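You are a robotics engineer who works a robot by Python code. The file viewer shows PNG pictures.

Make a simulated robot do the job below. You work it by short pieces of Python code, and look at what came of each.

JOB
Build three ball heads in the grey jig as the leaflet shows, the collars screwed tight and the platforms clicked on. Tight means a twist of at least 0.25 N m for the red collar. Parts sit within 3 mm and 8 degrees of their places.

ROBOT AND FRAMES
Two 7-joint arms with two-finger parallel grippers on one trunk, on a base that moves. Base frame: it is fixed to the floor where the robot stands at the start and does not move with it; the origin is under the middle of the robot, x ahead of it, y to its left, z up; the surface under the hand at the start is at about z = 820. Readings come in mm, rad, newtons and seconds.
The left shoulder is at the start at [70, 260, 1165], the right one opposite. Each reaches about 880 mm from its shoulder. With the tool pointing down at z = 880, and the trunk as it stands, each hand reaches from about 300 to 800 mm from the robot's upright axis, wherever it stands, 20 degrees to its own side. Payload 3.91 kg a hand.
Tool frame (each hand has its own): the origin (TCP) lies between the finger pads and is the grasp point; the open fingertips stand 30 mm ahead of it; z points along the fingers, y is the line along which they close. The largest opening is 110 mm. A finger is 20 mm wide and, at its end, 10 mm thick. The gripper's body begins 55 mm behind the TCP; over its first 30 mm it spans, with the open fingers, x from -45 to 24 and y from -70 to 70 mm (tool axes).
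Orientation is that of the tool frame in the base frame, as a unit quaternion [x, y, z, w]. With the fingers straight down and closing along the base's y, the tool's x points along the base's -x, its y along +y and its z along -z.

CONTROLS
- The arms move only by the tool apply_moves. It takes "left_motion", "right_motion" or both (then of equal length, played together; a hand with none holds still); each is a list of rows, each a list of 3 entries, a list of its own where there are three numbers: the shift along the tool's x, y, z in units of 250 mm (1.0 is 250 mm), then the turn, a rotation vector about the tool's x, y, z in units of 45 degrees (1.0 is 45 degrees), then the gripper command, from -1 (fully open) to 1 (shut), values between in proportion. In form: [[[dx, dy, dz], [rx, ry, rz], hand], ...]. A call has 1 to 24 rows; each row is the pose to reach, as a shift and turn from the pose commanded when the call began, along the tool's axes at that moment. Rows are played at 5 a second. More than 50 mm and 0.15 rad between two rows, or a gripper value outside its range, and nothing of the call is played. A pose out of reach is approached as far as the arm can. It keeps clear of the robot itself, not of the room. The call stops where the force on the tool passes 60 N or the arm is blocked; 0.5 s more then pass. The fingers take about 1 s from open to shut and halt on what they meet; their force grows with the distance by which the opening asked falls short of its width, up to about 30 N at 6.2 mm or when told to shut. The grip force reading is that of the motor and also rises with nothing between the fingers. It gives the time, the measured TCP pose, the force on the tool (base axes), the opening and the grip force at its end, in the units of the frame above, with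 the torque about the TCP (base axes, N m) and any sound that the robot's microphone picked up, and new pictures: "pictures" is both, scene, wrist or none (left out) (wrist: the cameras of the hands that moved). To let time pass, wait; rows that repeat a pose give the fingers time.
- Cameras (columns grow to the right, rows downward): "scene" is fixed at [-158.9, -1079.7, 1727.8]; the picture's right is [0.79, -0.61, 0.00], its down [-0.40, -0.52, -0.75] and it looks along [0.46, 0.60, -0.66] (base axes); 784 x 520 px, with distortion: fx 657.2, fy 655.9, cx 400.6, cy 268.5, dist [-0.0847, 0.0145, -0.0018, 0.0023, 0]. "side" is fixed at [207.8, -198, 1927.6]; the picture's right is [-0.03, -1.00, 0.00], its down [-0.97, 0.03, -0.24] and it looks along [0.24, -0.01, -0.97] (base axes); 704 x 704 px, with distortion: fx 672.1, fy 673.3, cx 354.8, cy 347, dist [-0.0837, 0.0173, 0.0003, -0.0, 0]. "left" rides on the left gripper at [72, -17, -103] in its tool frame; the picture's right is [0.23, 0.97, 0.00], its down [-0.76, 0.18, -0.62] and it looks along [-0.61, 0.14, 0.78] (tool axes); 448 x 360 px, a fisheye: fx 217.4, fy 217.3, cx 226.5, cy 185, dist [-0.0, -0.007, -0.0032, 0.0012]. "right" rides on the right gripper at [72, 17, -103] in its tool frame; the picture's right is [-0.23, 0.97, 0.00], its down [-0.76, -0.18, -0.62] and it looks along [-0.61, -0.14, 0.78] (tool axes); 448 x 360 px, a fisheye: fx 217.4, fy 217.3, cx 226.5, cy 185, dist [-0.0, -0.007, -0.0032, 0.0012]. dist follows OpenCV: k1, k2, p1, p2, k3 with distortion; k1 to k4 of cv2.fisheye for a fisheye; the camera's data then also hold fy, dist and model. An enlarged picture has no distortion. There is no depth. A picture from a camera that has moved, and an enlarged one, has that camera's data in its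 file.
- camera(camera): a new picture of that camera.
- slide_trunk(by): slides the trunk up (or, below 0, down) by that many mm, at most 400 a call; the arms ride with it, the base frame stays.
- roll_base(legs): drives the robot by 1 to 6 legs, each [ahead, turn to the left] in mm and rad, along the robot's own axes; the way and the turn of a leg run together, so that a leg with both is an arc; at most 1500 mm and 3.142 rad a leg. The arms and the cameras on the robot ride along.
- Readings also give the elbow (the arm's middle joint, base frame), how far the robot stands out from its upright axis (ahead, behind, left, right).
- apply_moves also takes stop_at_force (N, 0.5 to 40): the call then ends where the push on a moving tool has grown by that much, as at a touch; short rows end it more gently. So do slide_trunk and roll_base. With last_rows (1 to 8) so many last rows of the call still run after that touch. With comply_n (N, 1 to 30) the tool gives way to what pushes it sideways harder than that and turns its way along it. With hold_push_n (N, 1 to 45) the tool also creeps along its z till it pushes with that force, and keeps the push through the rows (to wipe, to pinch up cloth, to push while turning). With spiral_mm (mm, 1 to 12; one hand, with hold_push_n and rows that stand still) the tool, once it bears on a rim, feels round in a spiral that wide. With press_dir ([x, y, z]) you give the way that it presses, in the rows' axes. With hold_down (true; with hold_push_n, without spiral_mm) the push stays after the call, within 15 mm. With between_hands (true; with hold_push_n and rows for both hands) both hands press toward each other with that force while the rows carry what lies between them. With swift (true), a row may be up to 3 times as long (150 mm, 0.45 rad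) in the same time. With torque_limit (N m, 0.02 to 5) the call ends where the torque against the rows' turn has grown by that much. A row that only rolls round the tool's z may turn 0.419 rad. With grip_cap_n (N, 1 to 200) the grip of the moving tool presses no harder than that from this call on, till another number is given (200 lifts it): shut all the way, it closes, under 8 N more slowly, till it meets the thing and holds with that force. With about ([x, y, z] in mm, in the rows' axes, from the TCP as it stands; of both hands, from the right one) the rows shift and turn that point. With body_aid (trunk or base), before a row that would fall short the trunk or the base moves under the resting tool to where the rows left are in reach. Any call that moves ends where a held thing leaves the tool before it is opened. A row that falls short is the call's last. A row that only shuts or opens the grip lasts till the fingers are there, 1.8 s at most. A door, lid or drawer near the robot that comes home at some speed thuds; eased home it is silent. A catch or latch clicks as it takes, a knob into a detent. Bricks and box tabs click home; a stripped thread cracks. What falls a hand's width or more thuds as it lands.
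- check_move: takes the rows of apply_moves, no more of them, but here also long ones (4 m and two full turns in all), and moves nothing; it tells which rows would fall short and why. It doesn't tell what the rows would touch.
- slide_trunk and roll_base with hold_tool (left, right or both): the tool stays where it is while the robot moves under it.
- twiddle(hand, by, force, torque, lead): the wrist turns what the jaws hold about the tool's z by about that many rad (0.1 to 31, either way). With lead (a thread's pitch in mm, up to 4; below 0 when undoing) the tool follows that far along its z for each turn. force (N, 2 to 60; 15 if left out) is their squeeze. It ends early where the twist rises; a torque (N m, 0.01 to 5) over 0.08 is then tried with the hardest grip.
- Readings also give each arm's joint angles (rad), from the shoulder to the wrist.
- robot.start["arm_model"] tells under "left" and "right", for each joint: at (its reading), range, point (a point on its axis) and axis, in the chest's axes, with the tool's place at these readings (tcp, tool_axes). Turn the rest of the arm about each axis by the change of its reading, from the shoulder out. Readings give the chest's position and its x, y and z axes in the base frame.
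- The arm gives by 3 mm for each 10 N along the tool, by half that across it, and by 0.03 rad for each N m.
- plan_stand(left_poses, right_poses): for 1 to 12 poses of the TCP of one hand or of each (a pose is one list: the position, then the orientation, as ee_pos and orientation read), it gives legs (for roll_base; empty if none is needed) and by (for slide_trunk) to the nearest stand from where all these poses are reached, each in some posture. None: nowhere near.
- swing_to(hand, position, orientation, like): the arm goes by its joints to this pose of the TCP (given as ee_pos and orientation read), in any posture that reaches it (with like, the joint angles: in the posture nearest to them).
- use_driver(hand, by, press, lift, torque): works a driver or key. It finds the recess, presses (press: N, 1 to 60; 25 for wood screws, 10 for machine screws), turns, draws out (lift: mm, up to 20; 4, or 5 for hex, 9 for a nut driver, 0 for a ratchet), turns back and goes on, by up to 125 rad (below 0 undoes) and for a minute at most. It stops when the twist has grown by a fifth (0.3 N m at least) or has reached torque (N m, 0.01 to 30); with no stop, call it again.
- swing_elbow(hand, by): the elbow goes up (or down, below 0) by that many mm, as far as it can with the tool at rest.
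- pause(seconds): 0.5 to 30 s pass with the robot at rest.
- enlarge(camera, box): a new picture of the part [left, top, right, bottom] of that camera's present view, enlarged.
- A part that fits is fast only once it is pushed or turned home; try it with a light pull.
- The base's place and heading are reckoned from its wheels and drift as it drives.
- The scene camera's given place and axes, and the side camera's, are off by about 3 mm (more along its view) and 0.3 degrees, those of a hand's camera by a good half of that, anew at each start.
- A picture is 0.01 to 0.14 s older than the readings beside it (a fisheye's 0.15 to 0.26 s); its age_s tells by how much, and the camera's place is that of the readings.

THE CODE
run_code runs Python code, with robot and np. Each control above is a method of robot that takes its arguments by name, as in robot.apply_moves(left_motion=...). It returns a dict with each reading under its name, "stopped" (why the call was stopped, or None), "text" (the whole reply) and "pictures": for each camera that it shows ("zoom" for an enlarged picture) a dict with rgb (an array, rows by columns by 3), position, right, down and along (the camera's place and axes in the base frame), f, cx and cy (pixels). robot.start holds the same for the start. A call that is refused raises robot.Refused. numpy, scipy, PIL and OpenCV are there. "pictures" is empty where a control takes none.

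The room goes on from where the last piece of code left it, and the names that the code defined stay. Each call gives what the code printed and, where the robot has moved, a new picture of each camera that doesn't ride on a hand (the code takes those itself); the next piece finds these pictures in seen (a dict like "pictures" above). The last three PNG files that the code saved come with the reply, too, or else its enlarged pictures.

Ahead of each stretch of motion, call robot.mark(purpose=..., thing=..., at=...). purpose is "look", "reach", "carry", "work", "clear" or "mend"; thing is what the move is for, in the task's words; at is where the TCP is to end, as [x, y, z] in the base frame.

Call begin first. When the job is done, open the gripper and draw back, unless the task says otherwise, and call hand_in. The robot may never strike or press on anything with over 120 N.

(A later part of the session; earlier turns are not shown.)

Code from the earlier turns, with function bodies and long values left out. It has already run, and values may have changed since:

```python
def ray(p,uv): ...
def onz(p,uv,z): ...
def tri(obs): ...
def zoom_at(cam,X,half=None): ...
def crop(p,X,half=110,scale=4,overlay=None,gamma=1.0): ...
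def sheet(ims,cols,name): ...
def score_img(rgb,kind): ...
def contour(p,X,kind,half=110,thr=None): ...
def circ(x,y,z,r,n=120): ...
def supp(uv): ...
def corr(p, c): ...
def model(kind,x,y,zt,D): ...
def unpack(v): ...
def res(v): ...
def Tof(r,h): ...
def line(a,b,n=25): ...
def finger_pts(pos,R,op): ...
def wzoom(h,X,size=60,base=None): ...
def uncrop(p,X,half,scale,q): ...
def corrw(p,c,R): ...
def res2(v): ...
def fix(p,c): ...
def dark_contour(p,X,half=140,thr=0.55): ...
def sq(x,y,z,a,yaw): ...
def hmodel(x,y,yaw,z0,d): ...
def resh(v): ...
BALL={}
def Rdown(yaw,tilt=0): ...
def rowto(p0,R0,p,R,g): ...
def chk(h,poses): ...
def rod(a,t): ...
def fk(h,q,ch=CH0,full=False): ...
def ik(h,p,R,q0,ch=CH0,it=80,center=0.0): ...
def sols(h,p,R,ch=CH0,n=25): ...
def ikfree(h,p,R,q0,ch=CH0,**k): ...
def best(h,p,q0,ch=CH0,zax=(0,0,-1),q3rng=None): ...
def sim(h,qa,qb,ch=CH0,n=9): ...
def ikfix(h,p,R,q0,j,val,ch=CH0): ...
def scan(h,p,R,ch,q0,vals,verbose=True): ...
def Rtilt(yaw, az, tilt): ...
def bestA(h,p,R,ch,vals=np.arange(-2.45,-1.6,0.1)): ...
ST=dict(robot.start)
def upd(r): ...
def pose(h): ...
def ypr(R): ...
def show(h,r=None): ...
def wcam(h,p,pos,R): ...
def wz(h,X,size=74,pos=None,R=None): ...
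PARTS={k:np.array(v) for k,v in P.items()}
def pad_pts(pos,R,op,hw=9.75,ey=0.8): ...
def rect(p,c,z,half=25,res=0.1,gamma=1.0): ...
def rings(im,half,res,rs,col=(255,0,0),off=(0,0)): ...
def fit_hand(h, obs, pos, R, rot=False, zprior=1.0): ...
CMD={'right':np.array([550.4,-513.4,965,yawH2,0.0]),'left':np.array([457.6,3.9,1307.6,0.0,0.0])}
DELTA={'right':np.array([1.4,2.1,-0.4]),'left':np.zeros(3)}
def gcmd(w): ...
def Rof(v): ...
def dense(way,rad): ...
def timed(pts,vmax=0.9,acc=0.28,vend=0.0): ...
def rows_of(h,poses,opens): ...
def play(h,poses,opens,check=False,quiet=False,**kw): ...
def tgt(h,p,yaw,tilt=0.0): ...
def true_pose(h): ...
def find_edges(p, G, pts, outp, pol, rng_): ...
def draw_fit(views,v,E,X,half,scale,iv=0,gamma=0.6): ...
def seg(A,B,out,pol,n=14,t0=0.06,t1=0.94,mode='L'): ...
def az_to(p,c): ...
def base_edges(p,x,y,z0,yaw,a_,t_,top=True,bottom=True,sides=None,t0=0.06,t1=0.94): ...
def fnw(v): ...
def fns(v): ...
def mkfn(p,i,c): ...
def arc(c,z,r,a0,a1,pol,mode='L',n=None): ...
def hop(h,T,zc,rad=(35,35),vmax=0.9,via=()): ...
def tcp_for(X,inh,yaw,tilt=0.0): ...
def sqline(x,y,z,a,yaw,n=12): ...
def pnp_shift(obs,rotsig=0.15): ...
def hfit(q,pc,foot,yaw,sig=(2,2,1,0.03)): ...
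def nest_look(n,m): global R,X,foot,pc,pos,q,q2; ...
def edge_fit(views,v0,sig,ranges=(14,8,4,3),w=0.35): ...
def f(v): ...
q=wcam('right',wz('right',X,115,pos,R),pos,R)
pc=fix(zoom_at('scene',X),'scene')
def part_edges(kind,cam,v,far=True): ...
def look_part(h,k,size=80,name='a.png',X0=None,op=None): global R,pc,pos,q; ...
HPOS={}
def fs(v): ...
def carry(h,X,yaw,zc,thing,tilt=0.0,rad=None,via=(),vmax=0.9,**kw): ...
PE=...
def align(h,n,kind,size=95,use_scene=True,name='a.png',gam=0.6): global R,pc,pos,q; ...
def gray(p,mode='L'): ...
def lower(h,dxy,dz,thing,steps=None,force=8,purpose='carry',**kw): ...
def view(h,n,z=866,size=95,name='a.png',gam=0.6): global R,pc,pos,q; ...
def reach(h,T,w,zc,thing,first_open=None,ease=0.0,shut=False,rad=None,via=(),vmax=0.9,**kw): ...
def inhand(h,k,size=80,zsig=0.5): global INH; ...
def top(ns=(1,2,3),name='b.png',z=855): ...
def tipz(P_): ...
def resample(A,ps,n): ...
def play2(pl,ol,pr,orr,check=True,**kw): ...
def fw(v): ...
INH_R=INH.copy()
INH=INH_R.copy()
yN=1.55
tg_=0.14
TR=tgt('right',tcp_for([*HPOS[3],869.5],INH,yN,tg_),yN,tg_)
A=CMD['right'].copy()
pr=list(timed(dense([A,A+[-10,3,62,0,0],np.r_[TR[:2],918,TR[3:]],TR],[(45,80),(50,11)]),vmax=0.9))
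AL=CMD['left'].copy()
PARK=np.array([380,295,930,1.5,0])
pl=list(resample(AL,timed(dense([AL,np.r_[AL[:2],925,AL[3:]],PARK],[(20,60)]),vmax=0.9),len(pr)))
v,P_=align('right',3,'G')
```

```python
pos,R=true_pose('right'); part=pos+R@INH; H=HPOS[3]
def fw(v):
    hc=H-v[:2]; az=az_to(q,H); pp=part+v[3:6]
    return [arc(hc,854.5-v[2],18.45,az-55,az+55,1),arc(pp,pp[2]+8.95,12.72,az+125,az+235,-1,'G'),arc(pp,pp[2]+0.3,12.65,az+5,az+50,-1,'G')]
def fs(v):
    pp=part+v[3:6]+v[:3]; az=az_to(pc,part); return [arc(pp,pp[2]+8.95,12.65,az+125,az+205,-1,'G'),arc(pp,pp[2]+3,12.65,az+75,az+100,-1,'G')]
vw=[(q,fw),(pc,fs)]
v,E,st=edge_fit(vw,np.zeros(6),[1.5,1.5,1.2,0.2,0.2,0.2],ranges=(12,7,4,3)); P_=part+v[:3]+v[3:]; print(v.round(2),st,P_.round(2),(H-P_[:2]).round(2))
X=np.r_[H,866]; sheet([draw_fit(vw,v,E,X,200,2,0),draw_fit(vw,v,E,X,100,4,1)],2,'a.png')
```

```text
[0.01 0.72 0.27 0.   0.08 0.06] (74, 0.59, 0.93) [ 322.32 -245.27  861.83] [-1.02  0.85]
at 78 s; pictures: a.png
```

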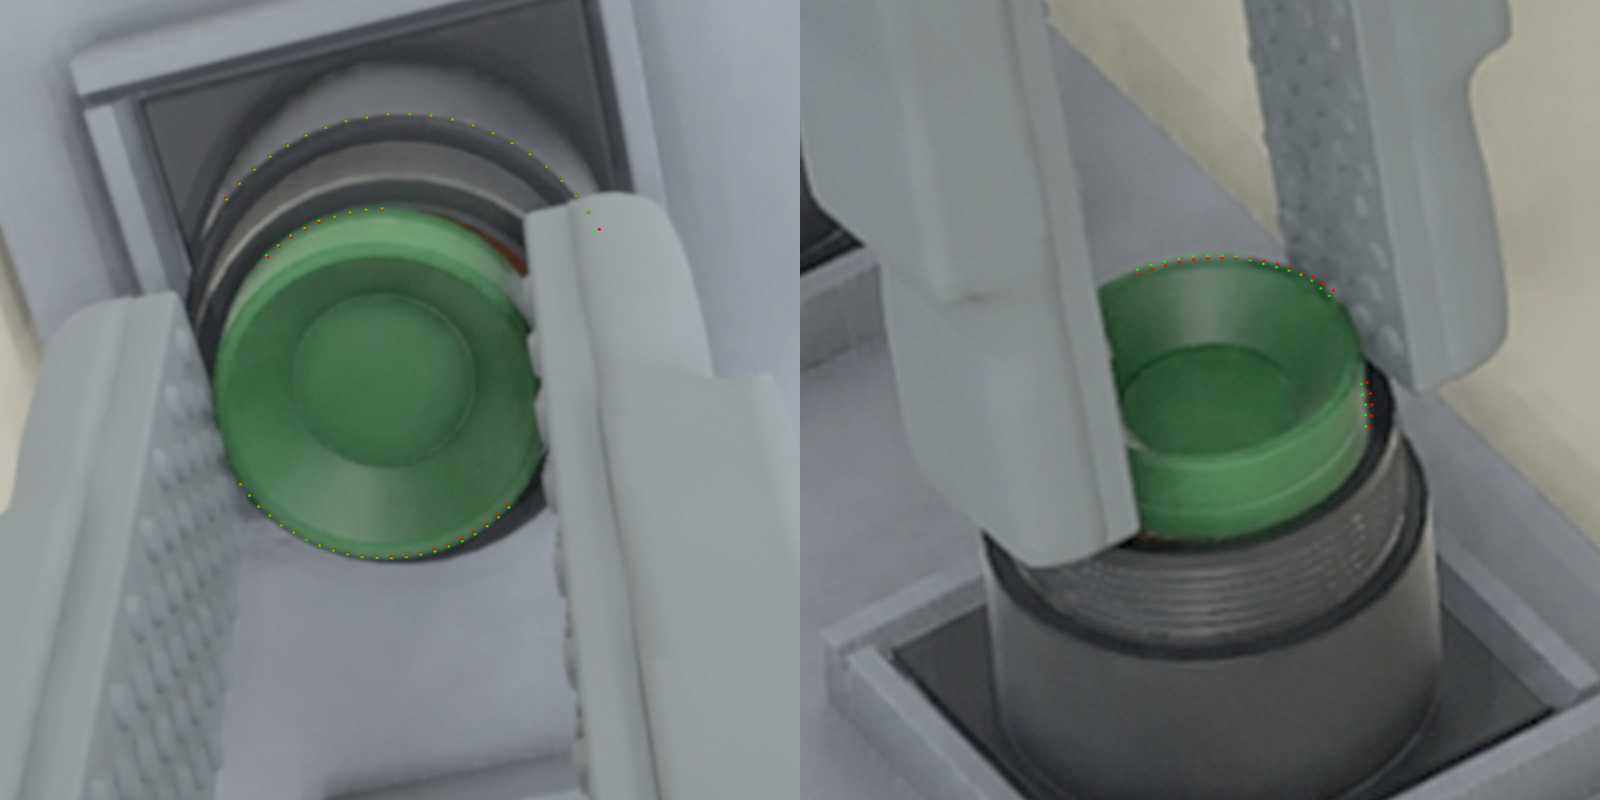

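```python
A0=CMD['right'].copy(); A=A0+[-0.85,0.7,-1.0,0,0]
DELTA['right']=np.array([1.5,0.7,0.6])
T=tgt('right',[*PARTS['G1'],854.5],1.6)
CMD['right']=A; ps=list(hop('right',T,918,rad=((15,50),(50,28)))); CMD['right']=A0
robot.mark(purpose='reach',thing='green seat',at=(T[:3]+DELTA['right']).round(1).tolist())
r=play('right',[A,A]+ps+[T],[0,34,34,34]+[40]*(len(ps)-2)+[0],check=True)
inhand('right','G1',zsig=0.8); top((1,2,3))
```

```text
right t 83.1 p [276.3  36.1 851.7] yaw/lean (1.5991, array([-0.0014, -0.0014])) F [0.9, -0.1, 0.8] T [0.02, -0.02, 0.04] op 25.4 gf 14.4 q [ 1.36 -0.28 -2.11  1.87 -1.17 -0.33  2.12] chest z 1301.4 stopped None
  >> right joints allow a turn about the tool's z of: [0.873, -5.061]
   rows 16 read-cmd [-0.4 -1.  -2.2]
in hand [ 0.14 -0.17 33.65] (42, 0.4, 1.0)
at 83 s; pictures: scene, side, a.png, b.png
```

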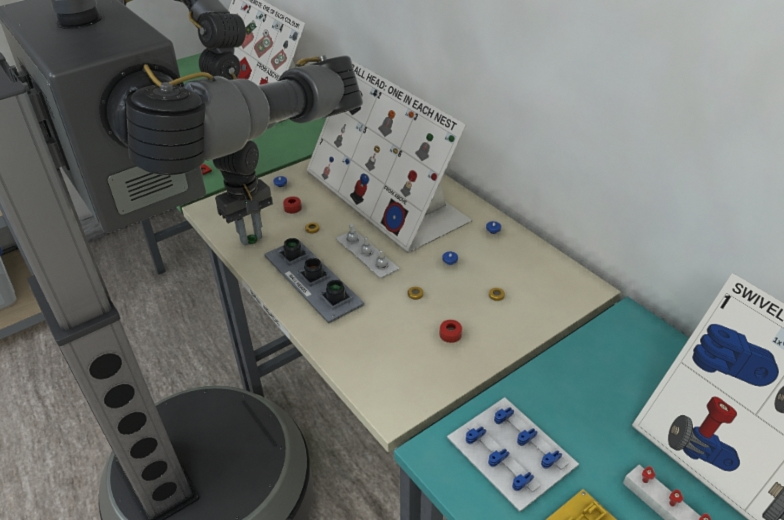

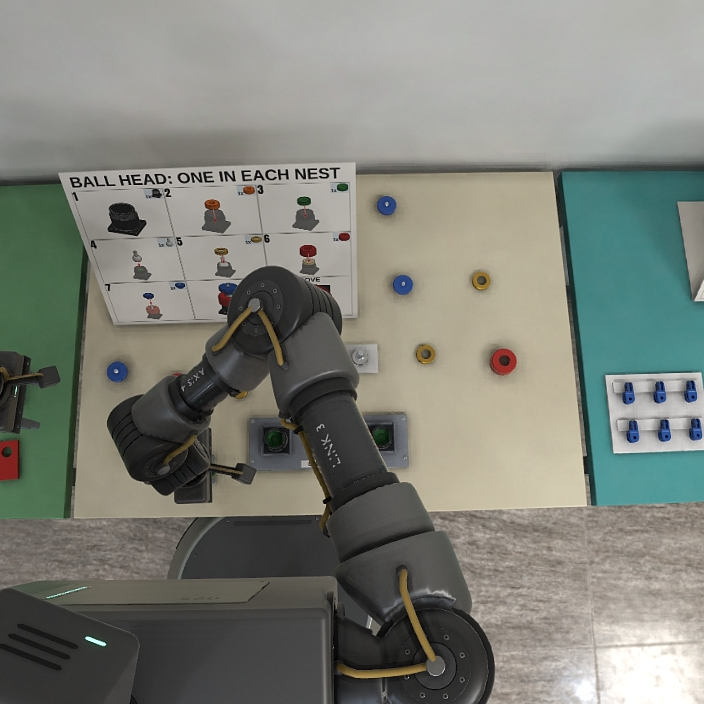

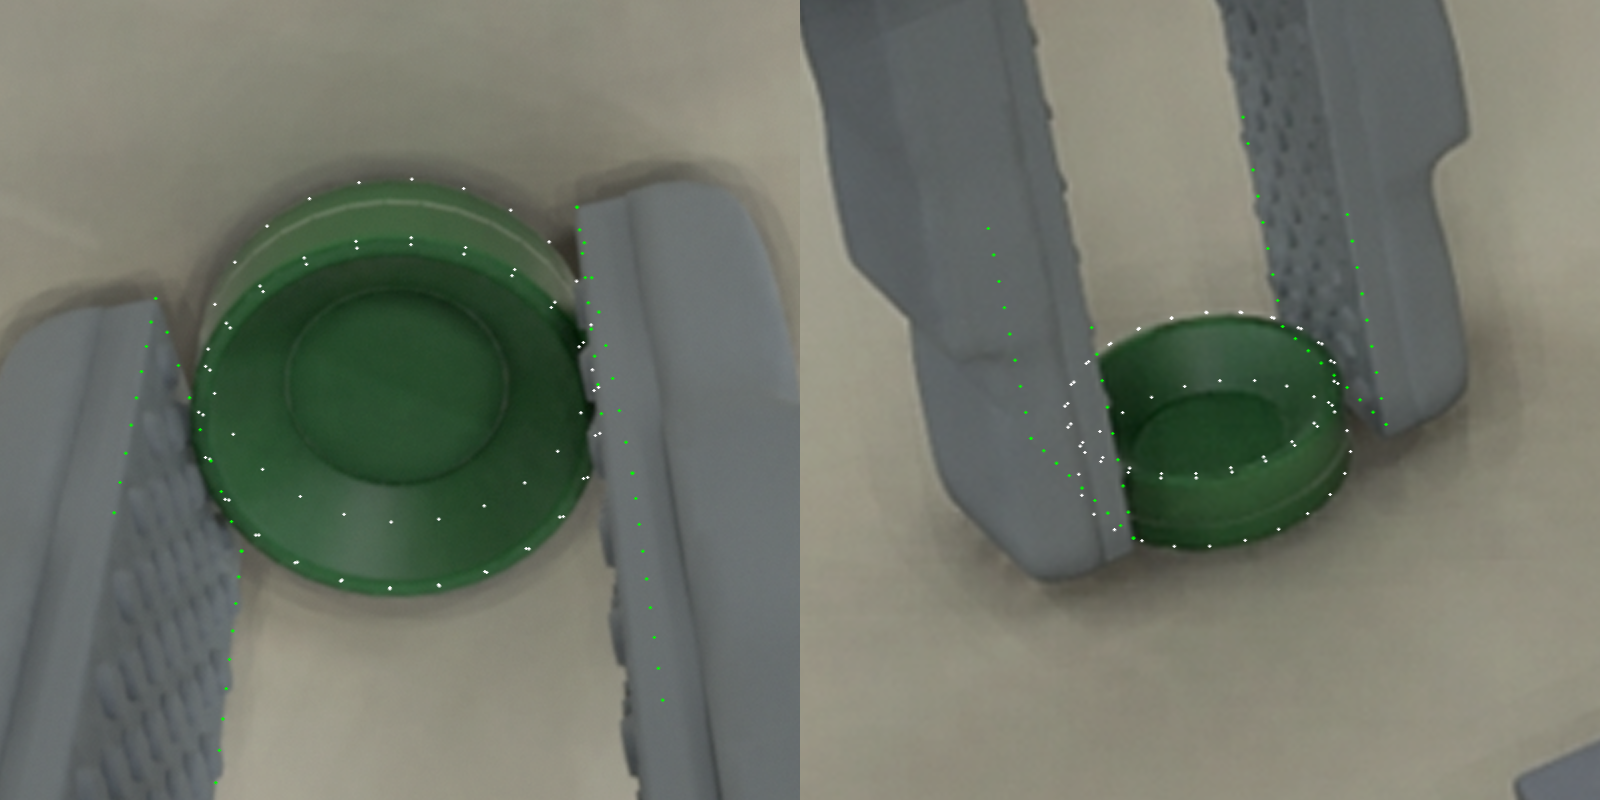

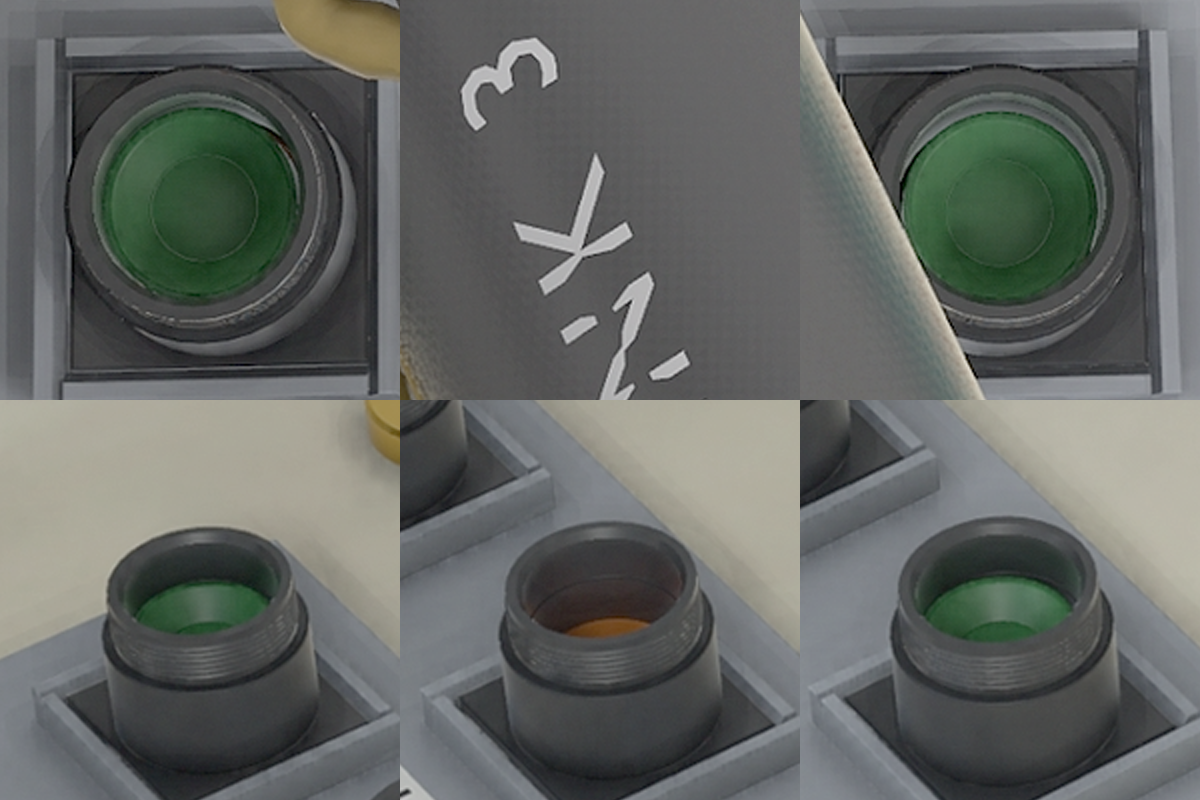

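```python
r=carry('right',[*HPOS[2],869.5],1.55,928,'green seat',rad=((45,45),(45,14)))
v,P_=align('right',2,'G')
```

```text
right t 85.8 p [ 319.3 -160.3  902.6] yaw/lean (1.5538, array([-0.0043, -0.0042])) F [0.2, 0.1, -0.4] T [0.04, 0.0, 0.03] op 25.3 gf 14.7 q [ 1.5   0.28 -2.14  2.3  -1.16 -0.43  1.96] chest z 1303.2 stopped None
  >> right joints allow a turn about the tool's z of: [1.047, -4.887]
   rows 11 read-cmd [-0.8 -0.3  0.1]
hand off [-0.81  0.22 -0.56] in-hand [-0.   -0.14  0.08] (115, 0.45, 0.87) part [ 320.93 -159.34  869.02] need [ 0.81 -0.08]
at 86 s; pictures: scene, side, a.png
```

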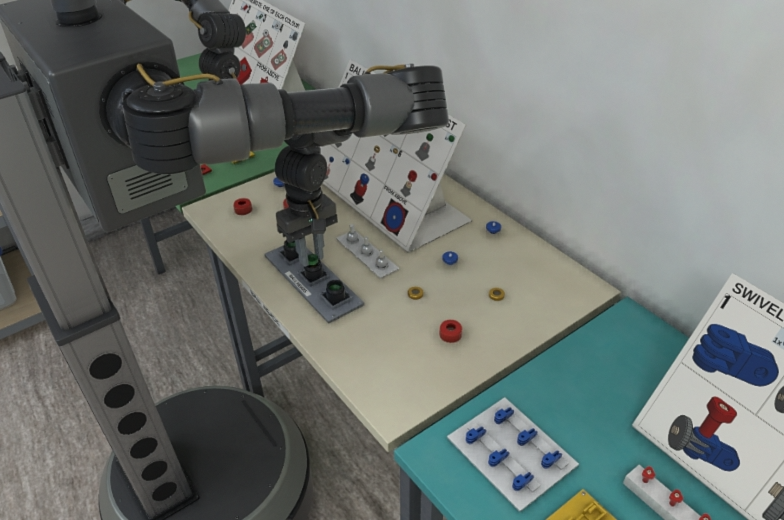

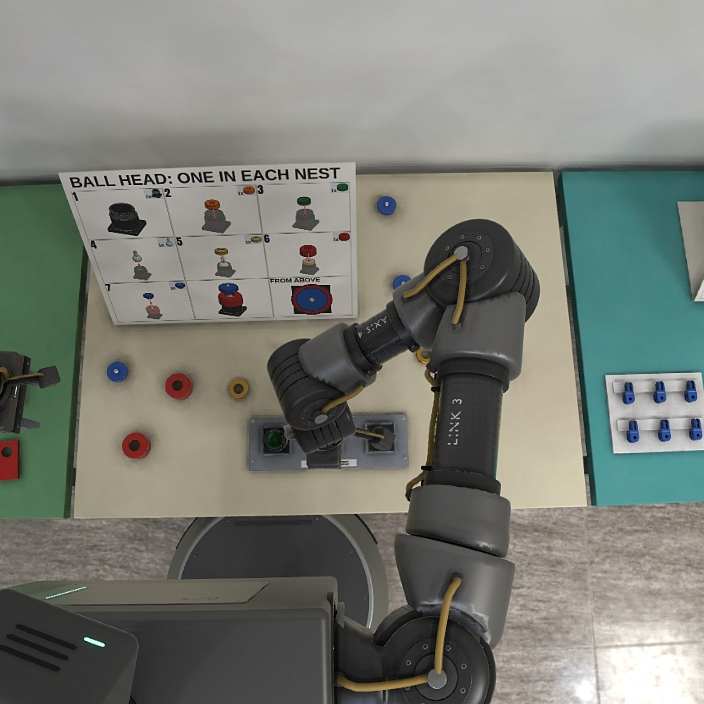

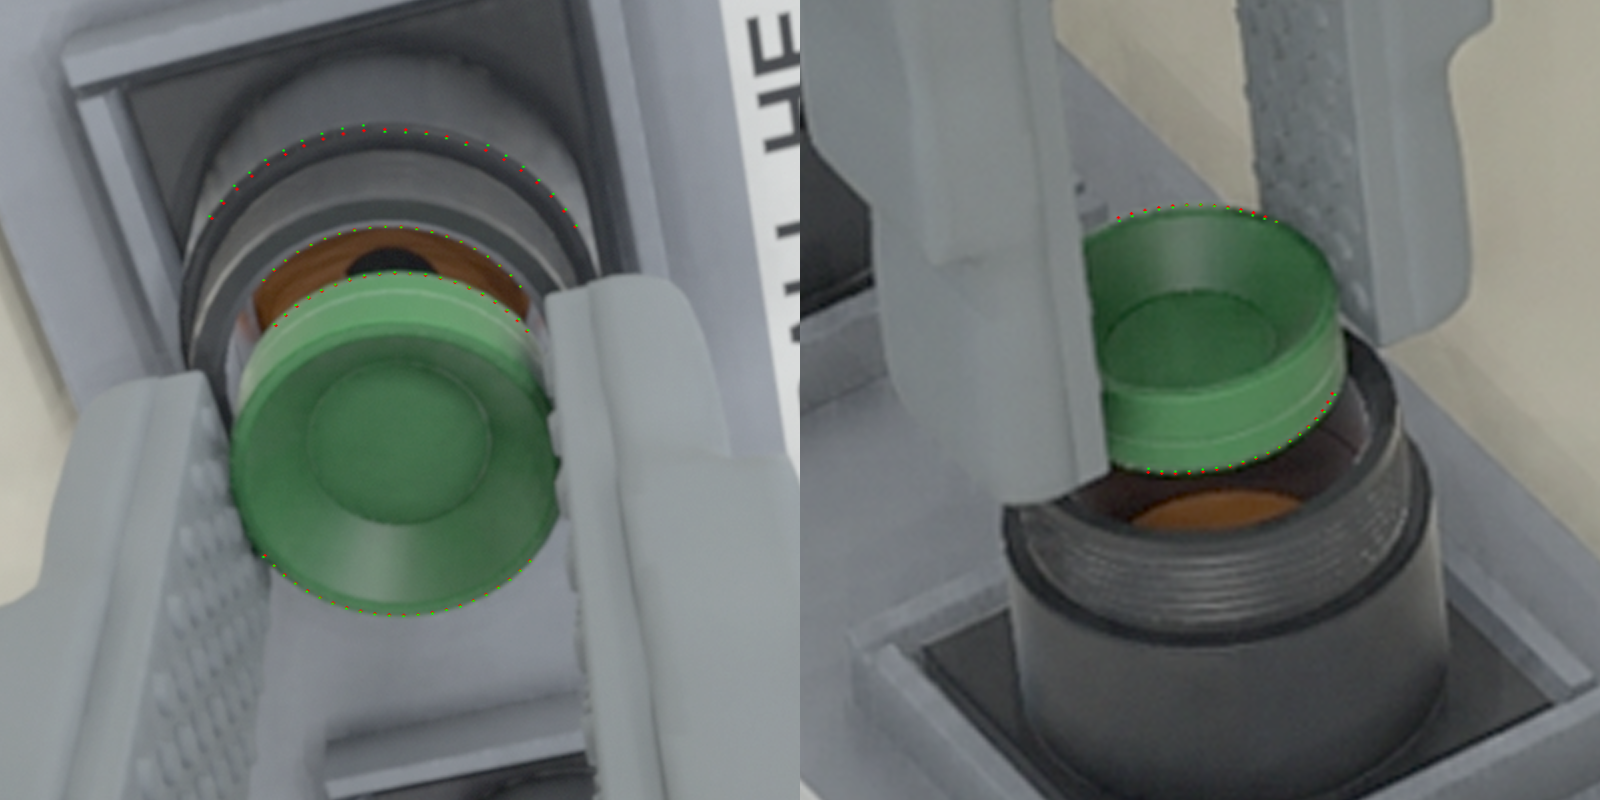

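```python
r=lower('right',np.array([0.5,-0.1]),tipz(P_)-864.0,'green seat',steps=[2.5,6,tipz(P_)-864.0])
view('right',2)
```

```text
right t 86.8 p [ 320.  -160.3  893.3] yaw/lean (1.5538, array([-0.0015, -0.0042])) F [0.0, -0.2, 2.0] T [0.0, -0.04, -0.01] op 25.3 gf 14.6 q [ 1.48  0.28 -2.14  2.28 -1.15 -0.44  1.94] chest z 1303.2 stopped None
  >> right joints allow a turn about the tool's z of: [1.047, -4.887]
   rows 3 read-cmd [-0.6 -0.2 -0.6]
at 87 s; pictures: scene, side, a.png
```

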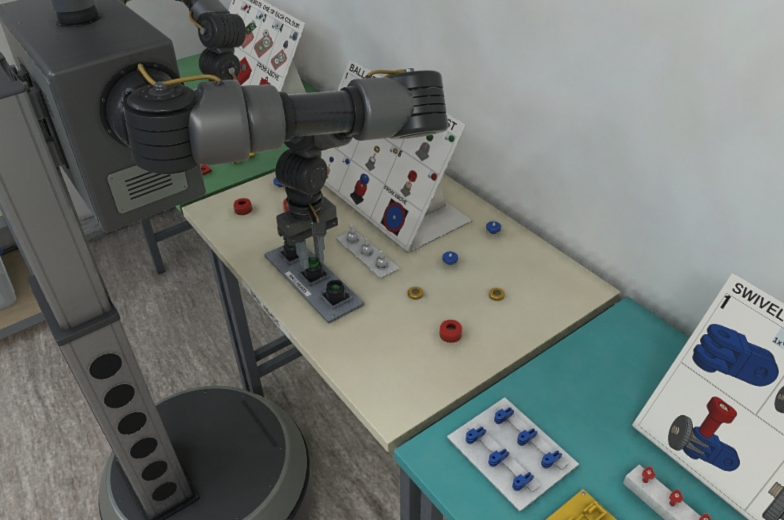

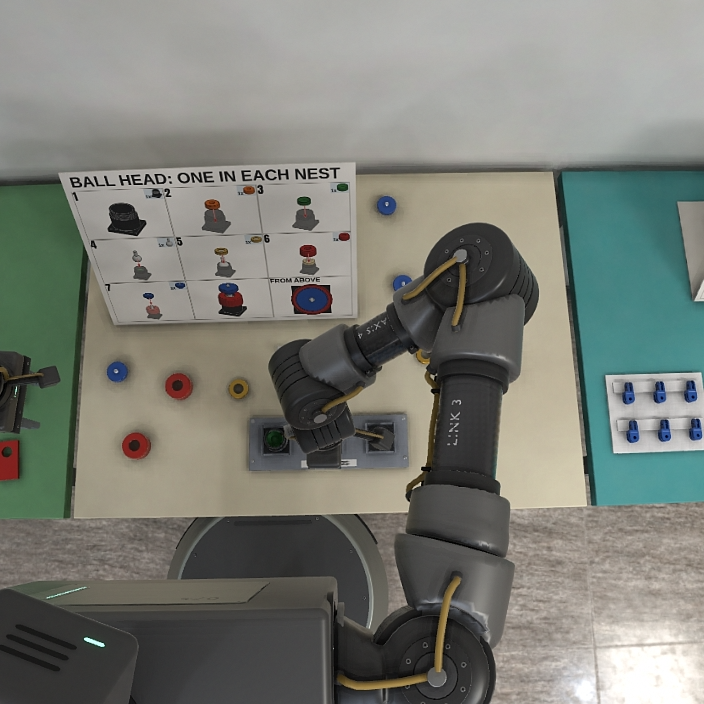

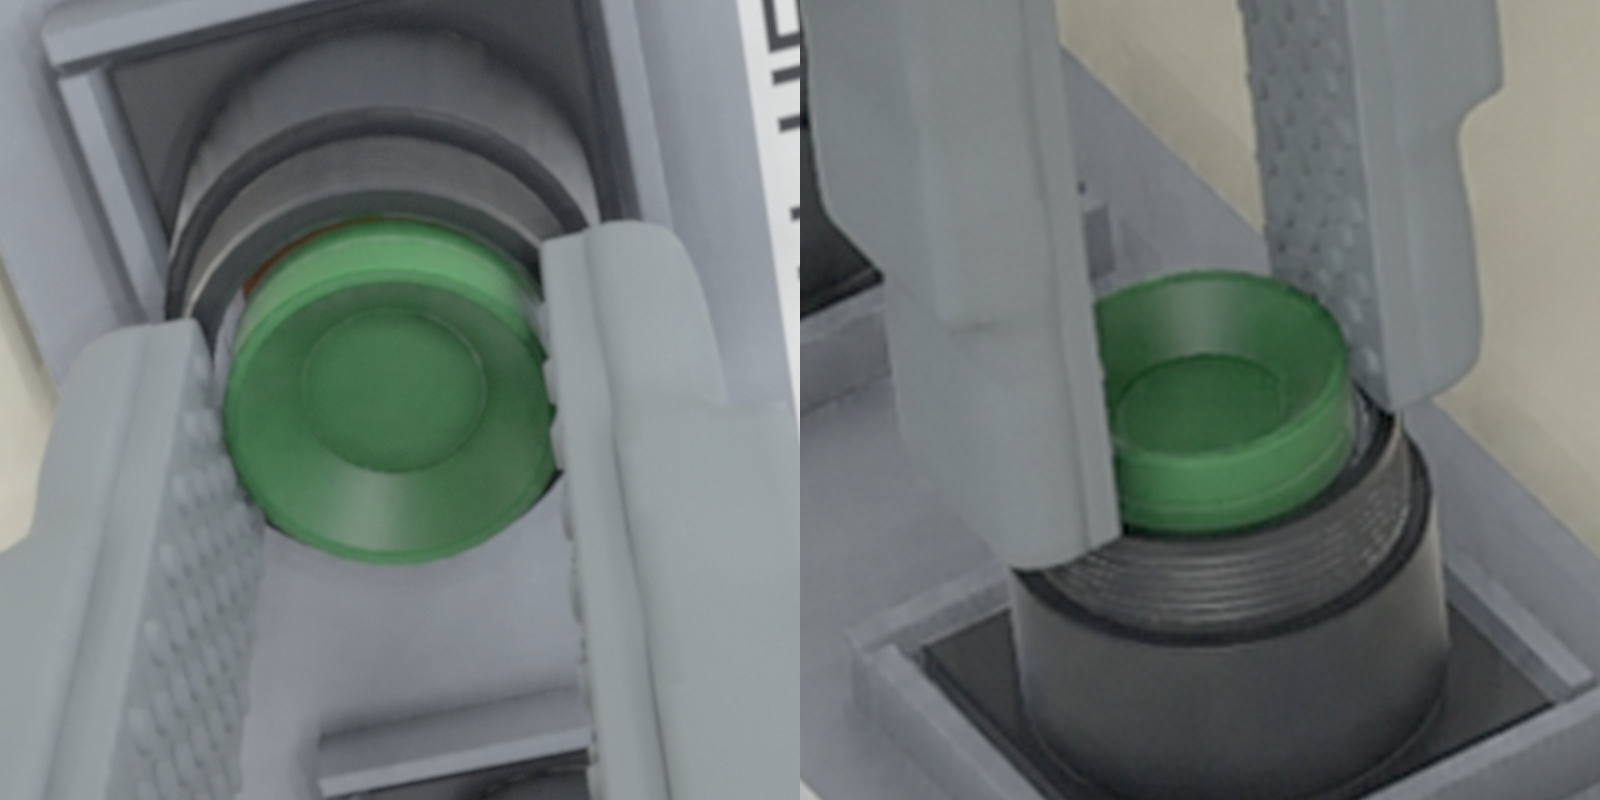

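```python
def sphere_arc(cam,c,r,a0,a1,pol,n=16,mode='L'):
    d=np.array(c)-cam['position']; L=np.linalg.norm(d); d/=L
    u=np.array([0,0,1.])-d*d[2]; u/=np.linalg.norm(u); w=np.cross(d,u)   # u: 'up' side, angle 0 = underside
    a=np.radians(np.linspace(a0,a1,n))[:,None]; e_=-u*np.cos(a)+w*np.sin(a)
    cc_=np.array(c)-d*r*r/L; rr=r*np.sqrt(1-r*r/L/L)
    return (cc_+rr*e_,cc_+(rr+0.3)*e_,pol,mode)
def look_ball(h,c,name='a.png',size=90,gam=0.9):
    global pos,R,q,pc
    pos,R=true_pose(h); X=np.array(c)+[0,0,12]
    q=wcam(h,wz(h,X,size,pos,R),pos,R); pc=fix(zoom_at('scene',X),'scene')
    ims=[]
    for p,hf,sc in ((q,200,2),(pc,100,4)):
        ov=[(sphere_arc(p,c,12.5,-180,180,0,30)[0],(255,0,0)),(circ(c[0],c[1],c[2]+29.6,3.7,16),(255,0,0)),(pad_pts(pos,R,ST[h+'_opening']),(0,255,0))]
        ims.append(crop(p,X,hf,sc,overlay=ov,gamma=gam)[0])
    sheet(ims,2,name)
BC={k:np.r_[(BALL[k][0][:2]+BALL[k][1][:2])/2,835.4] for k in BALL}
T=tgt('right',[*BC['B2'][:2],882],1.55)
r=reach('right',T,22,925,'ball',first_open=34,ease=0.6,shut=True,rad=((18,40),(40,22)))
look_ball('right',BC['B2']); top()
```

```text
right t 91.0 p [ 455.7 -160.3  880.2] yaw/lean (1.5538, array([0.0029, 0.0028])) F [0.6, -0.5, 0.2] T [-0.01, -0.02, 0.02] op 7.8 gf 23.2 q [ 1.51  0.34 -2.1   1.82 -1.04 -0.18  1.46] chest z 1302.9 stopped None
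  >> right joints allow a turn about the tool's z of: [1.571, -4.538]
   rows 12 read-cmd [ 0.4  0.2 -1.2]
at 91 s; pictures: scene, side, a.png, b.png
```

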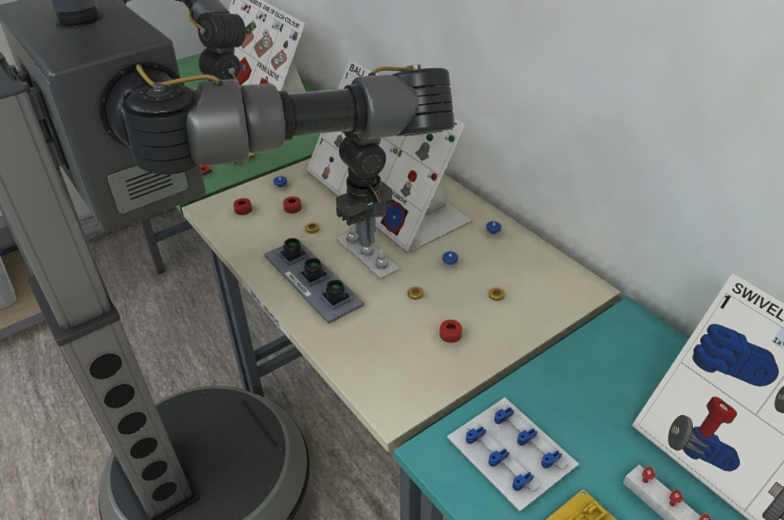

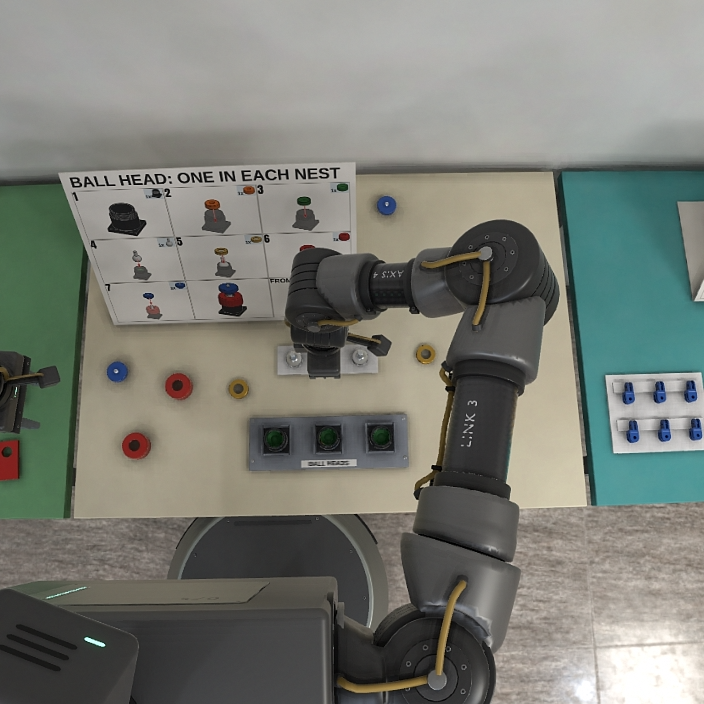

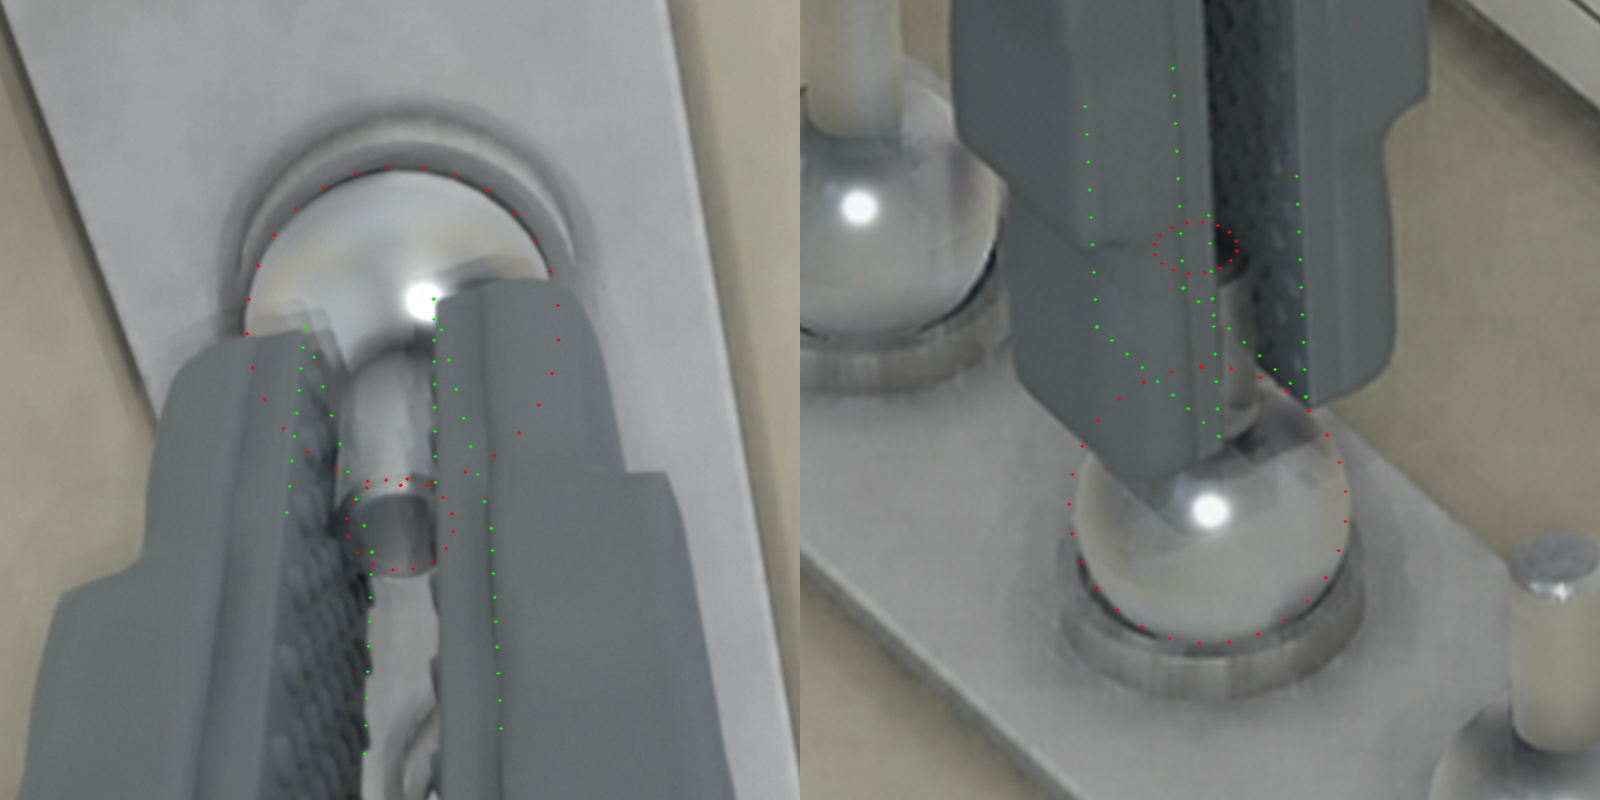

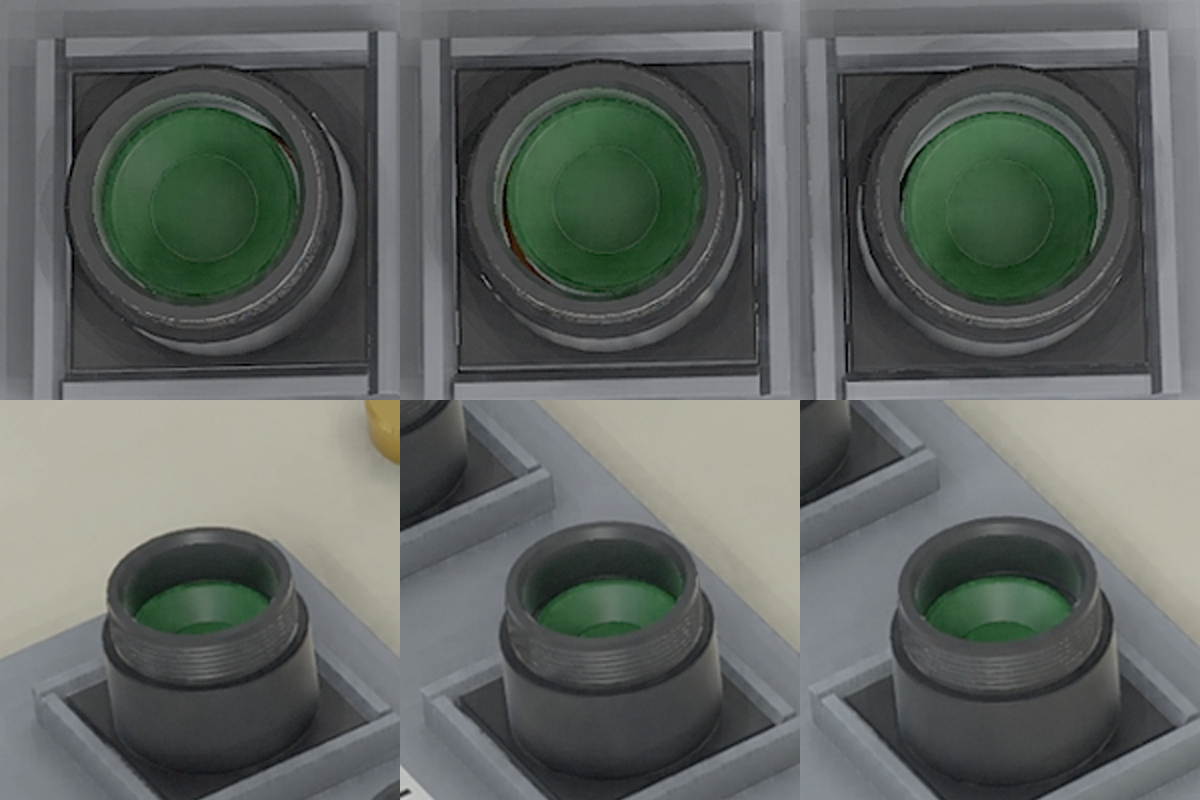

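```python
GC={}
for n in (1,2,3):
    ps_=fix(zoom_at('side',np.r_[HPOS[n],855]),'side'); pc_=fix(zoom_at('scene',np.r_[HPOS[n],855]),'scene')
    def f1(v):
        az=az_to(ps_,v); return [arc(v,v[2],12.7,az+70,az+290,-1,'G')]
    def f2(v):
        az=az_to(pc_,v); return [arc(v,v[2],12.7,az+145,az+215,-1,'G')]
    v,E,st=edge_fit([(ps_,f1),(pc_,f2)],[*HPOS[n],854.5],[0.7,0.7,2],ranges=(6,4,3)); GC[n]=v; print(n,v.round(2),st,(v[:2]-HPOS[n]).round(2))
INH=np.array([0.0,0.0,45.9])
PE['B']=dict(w=lambda v,az:[sphere_arc(q,v,12.45,-55,55,-1)],s=lambda v,az:[sphere_arc(pc,v,12.45,-10,95,-1)])
r=carry('right',[*GC[2][:2],878.5],1.55,936,'ball',rad=((22,40),(40,9)),vmax=0.8)
look_ball('right',np.r_[GC[2][:2],878.5],name='c.png',gam=0.7)
```

```text
1 [321.57 -74.28 854.11] (58, 0.19, 1.0) [-0.19  0.36]
2 [ 322.36 -159.78  854.1 ] (58, 0.15, 0.93) [ 0.63 -0.37]
3 [ 320.42 -244.46  854.11] (58, 0.18, 1.0) [-0.88 -0.03]
right t 93.3 p [ 320.1 -162.2  924.7] yaw/lean (1.5538, array([0.0029, 0.0028])) F [0.3, 0.0, 0.3] T [0.0, 0.02, 0.0] op 7.8 gf 22.6 q [ 1.54  0.29 -2.11  2.35 -1.18 -0.4   2.01] chest z 1303.6 stopped None
  >> right joints allow a turn about the tool's z of: [0.873, -4.887]
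   rows 9 read-cmd [-0.8 -1.7  0.9]
at 93 s; pictures: scene, side, c.png
```

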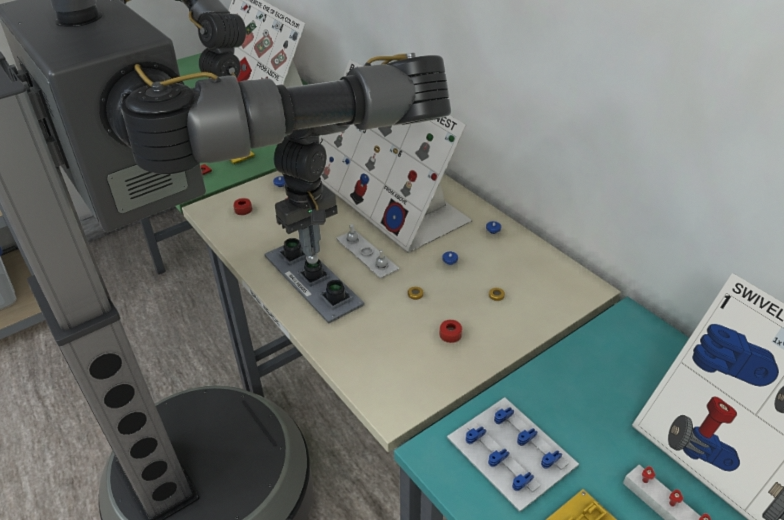

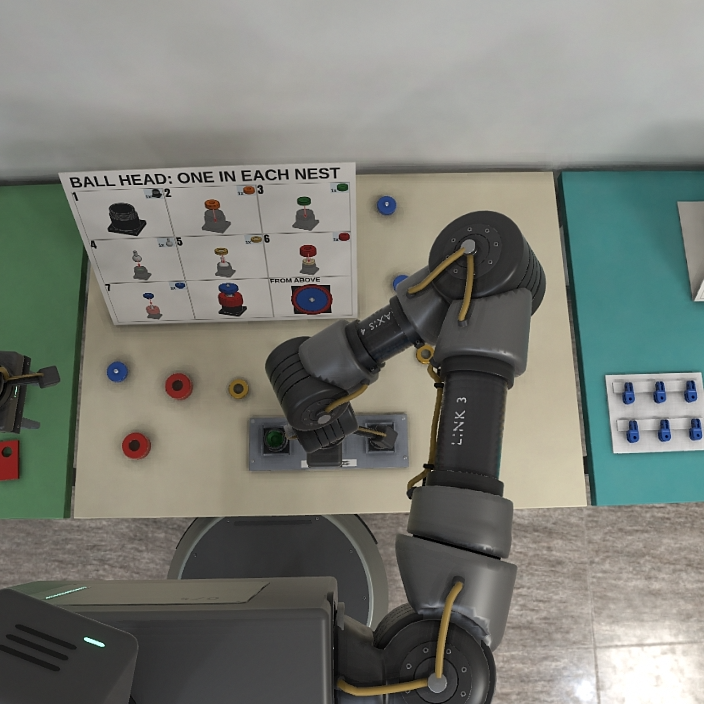

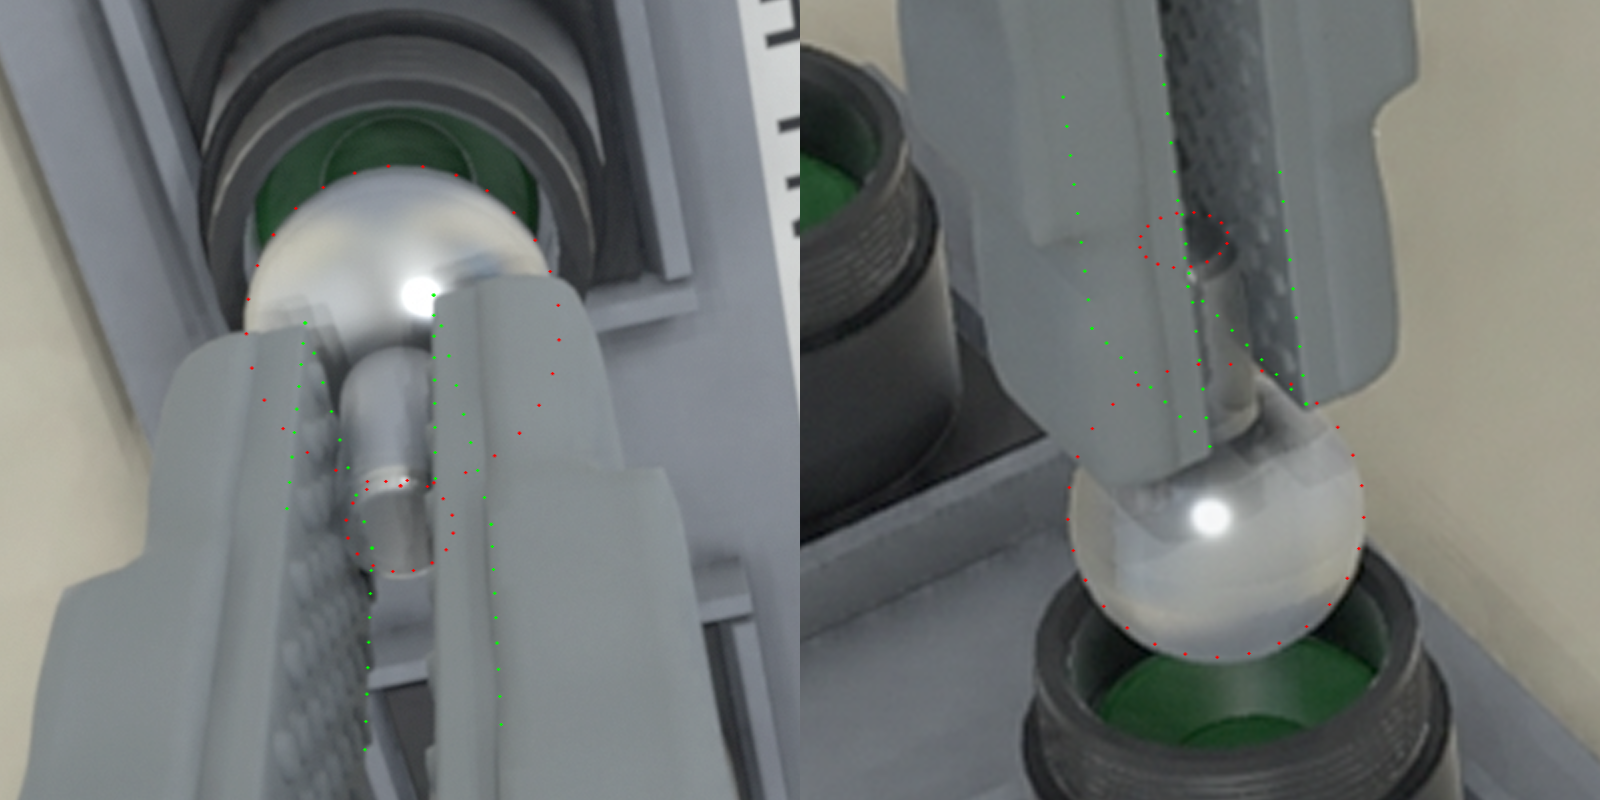

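```python
v,P_=align('right',2,'B'); need=GC[2][:2]-P_[:2]; print('need',need.round(2))
dz=P_[2]-860.2
r=lower('right',need*0.75,dz,'ball',steps=[4,9,13.5,dz-1.5,dz],force=5)
look_ball('right',np.r_[GC[2][:2],860.6],name='c.png',gam=0.7)
```

```text
hand off [-1.04 -0.62 -0.31] in-hand [0.07 0.02 0.03] (74, 0.63, 0.7) part [ 321.39 -160.38  878.22] need [0.34 0.96]
need [0.97 0.6 ]
right t 94.7 p [ 321.9 -159.3  905.4] yaw/lean (1.5538, array([0.0029, 0.0028])) F [0.7, 0.2, 0.0] T [-0.01, -0.01, 0.02] op 7.8 gf 22.7 q [ 1.5   0.29 -2.12  2.31 -1.18 -0.43  1.96] chest z 1303.6 stopped None
  >> right joints allow a turn about the tool's z of: [1.047, -4.887]
   rows 5 read-cmd [ 0.3  0.7 -0.4]
at 95 s; pictures: scene, side, a.png, c.png
```

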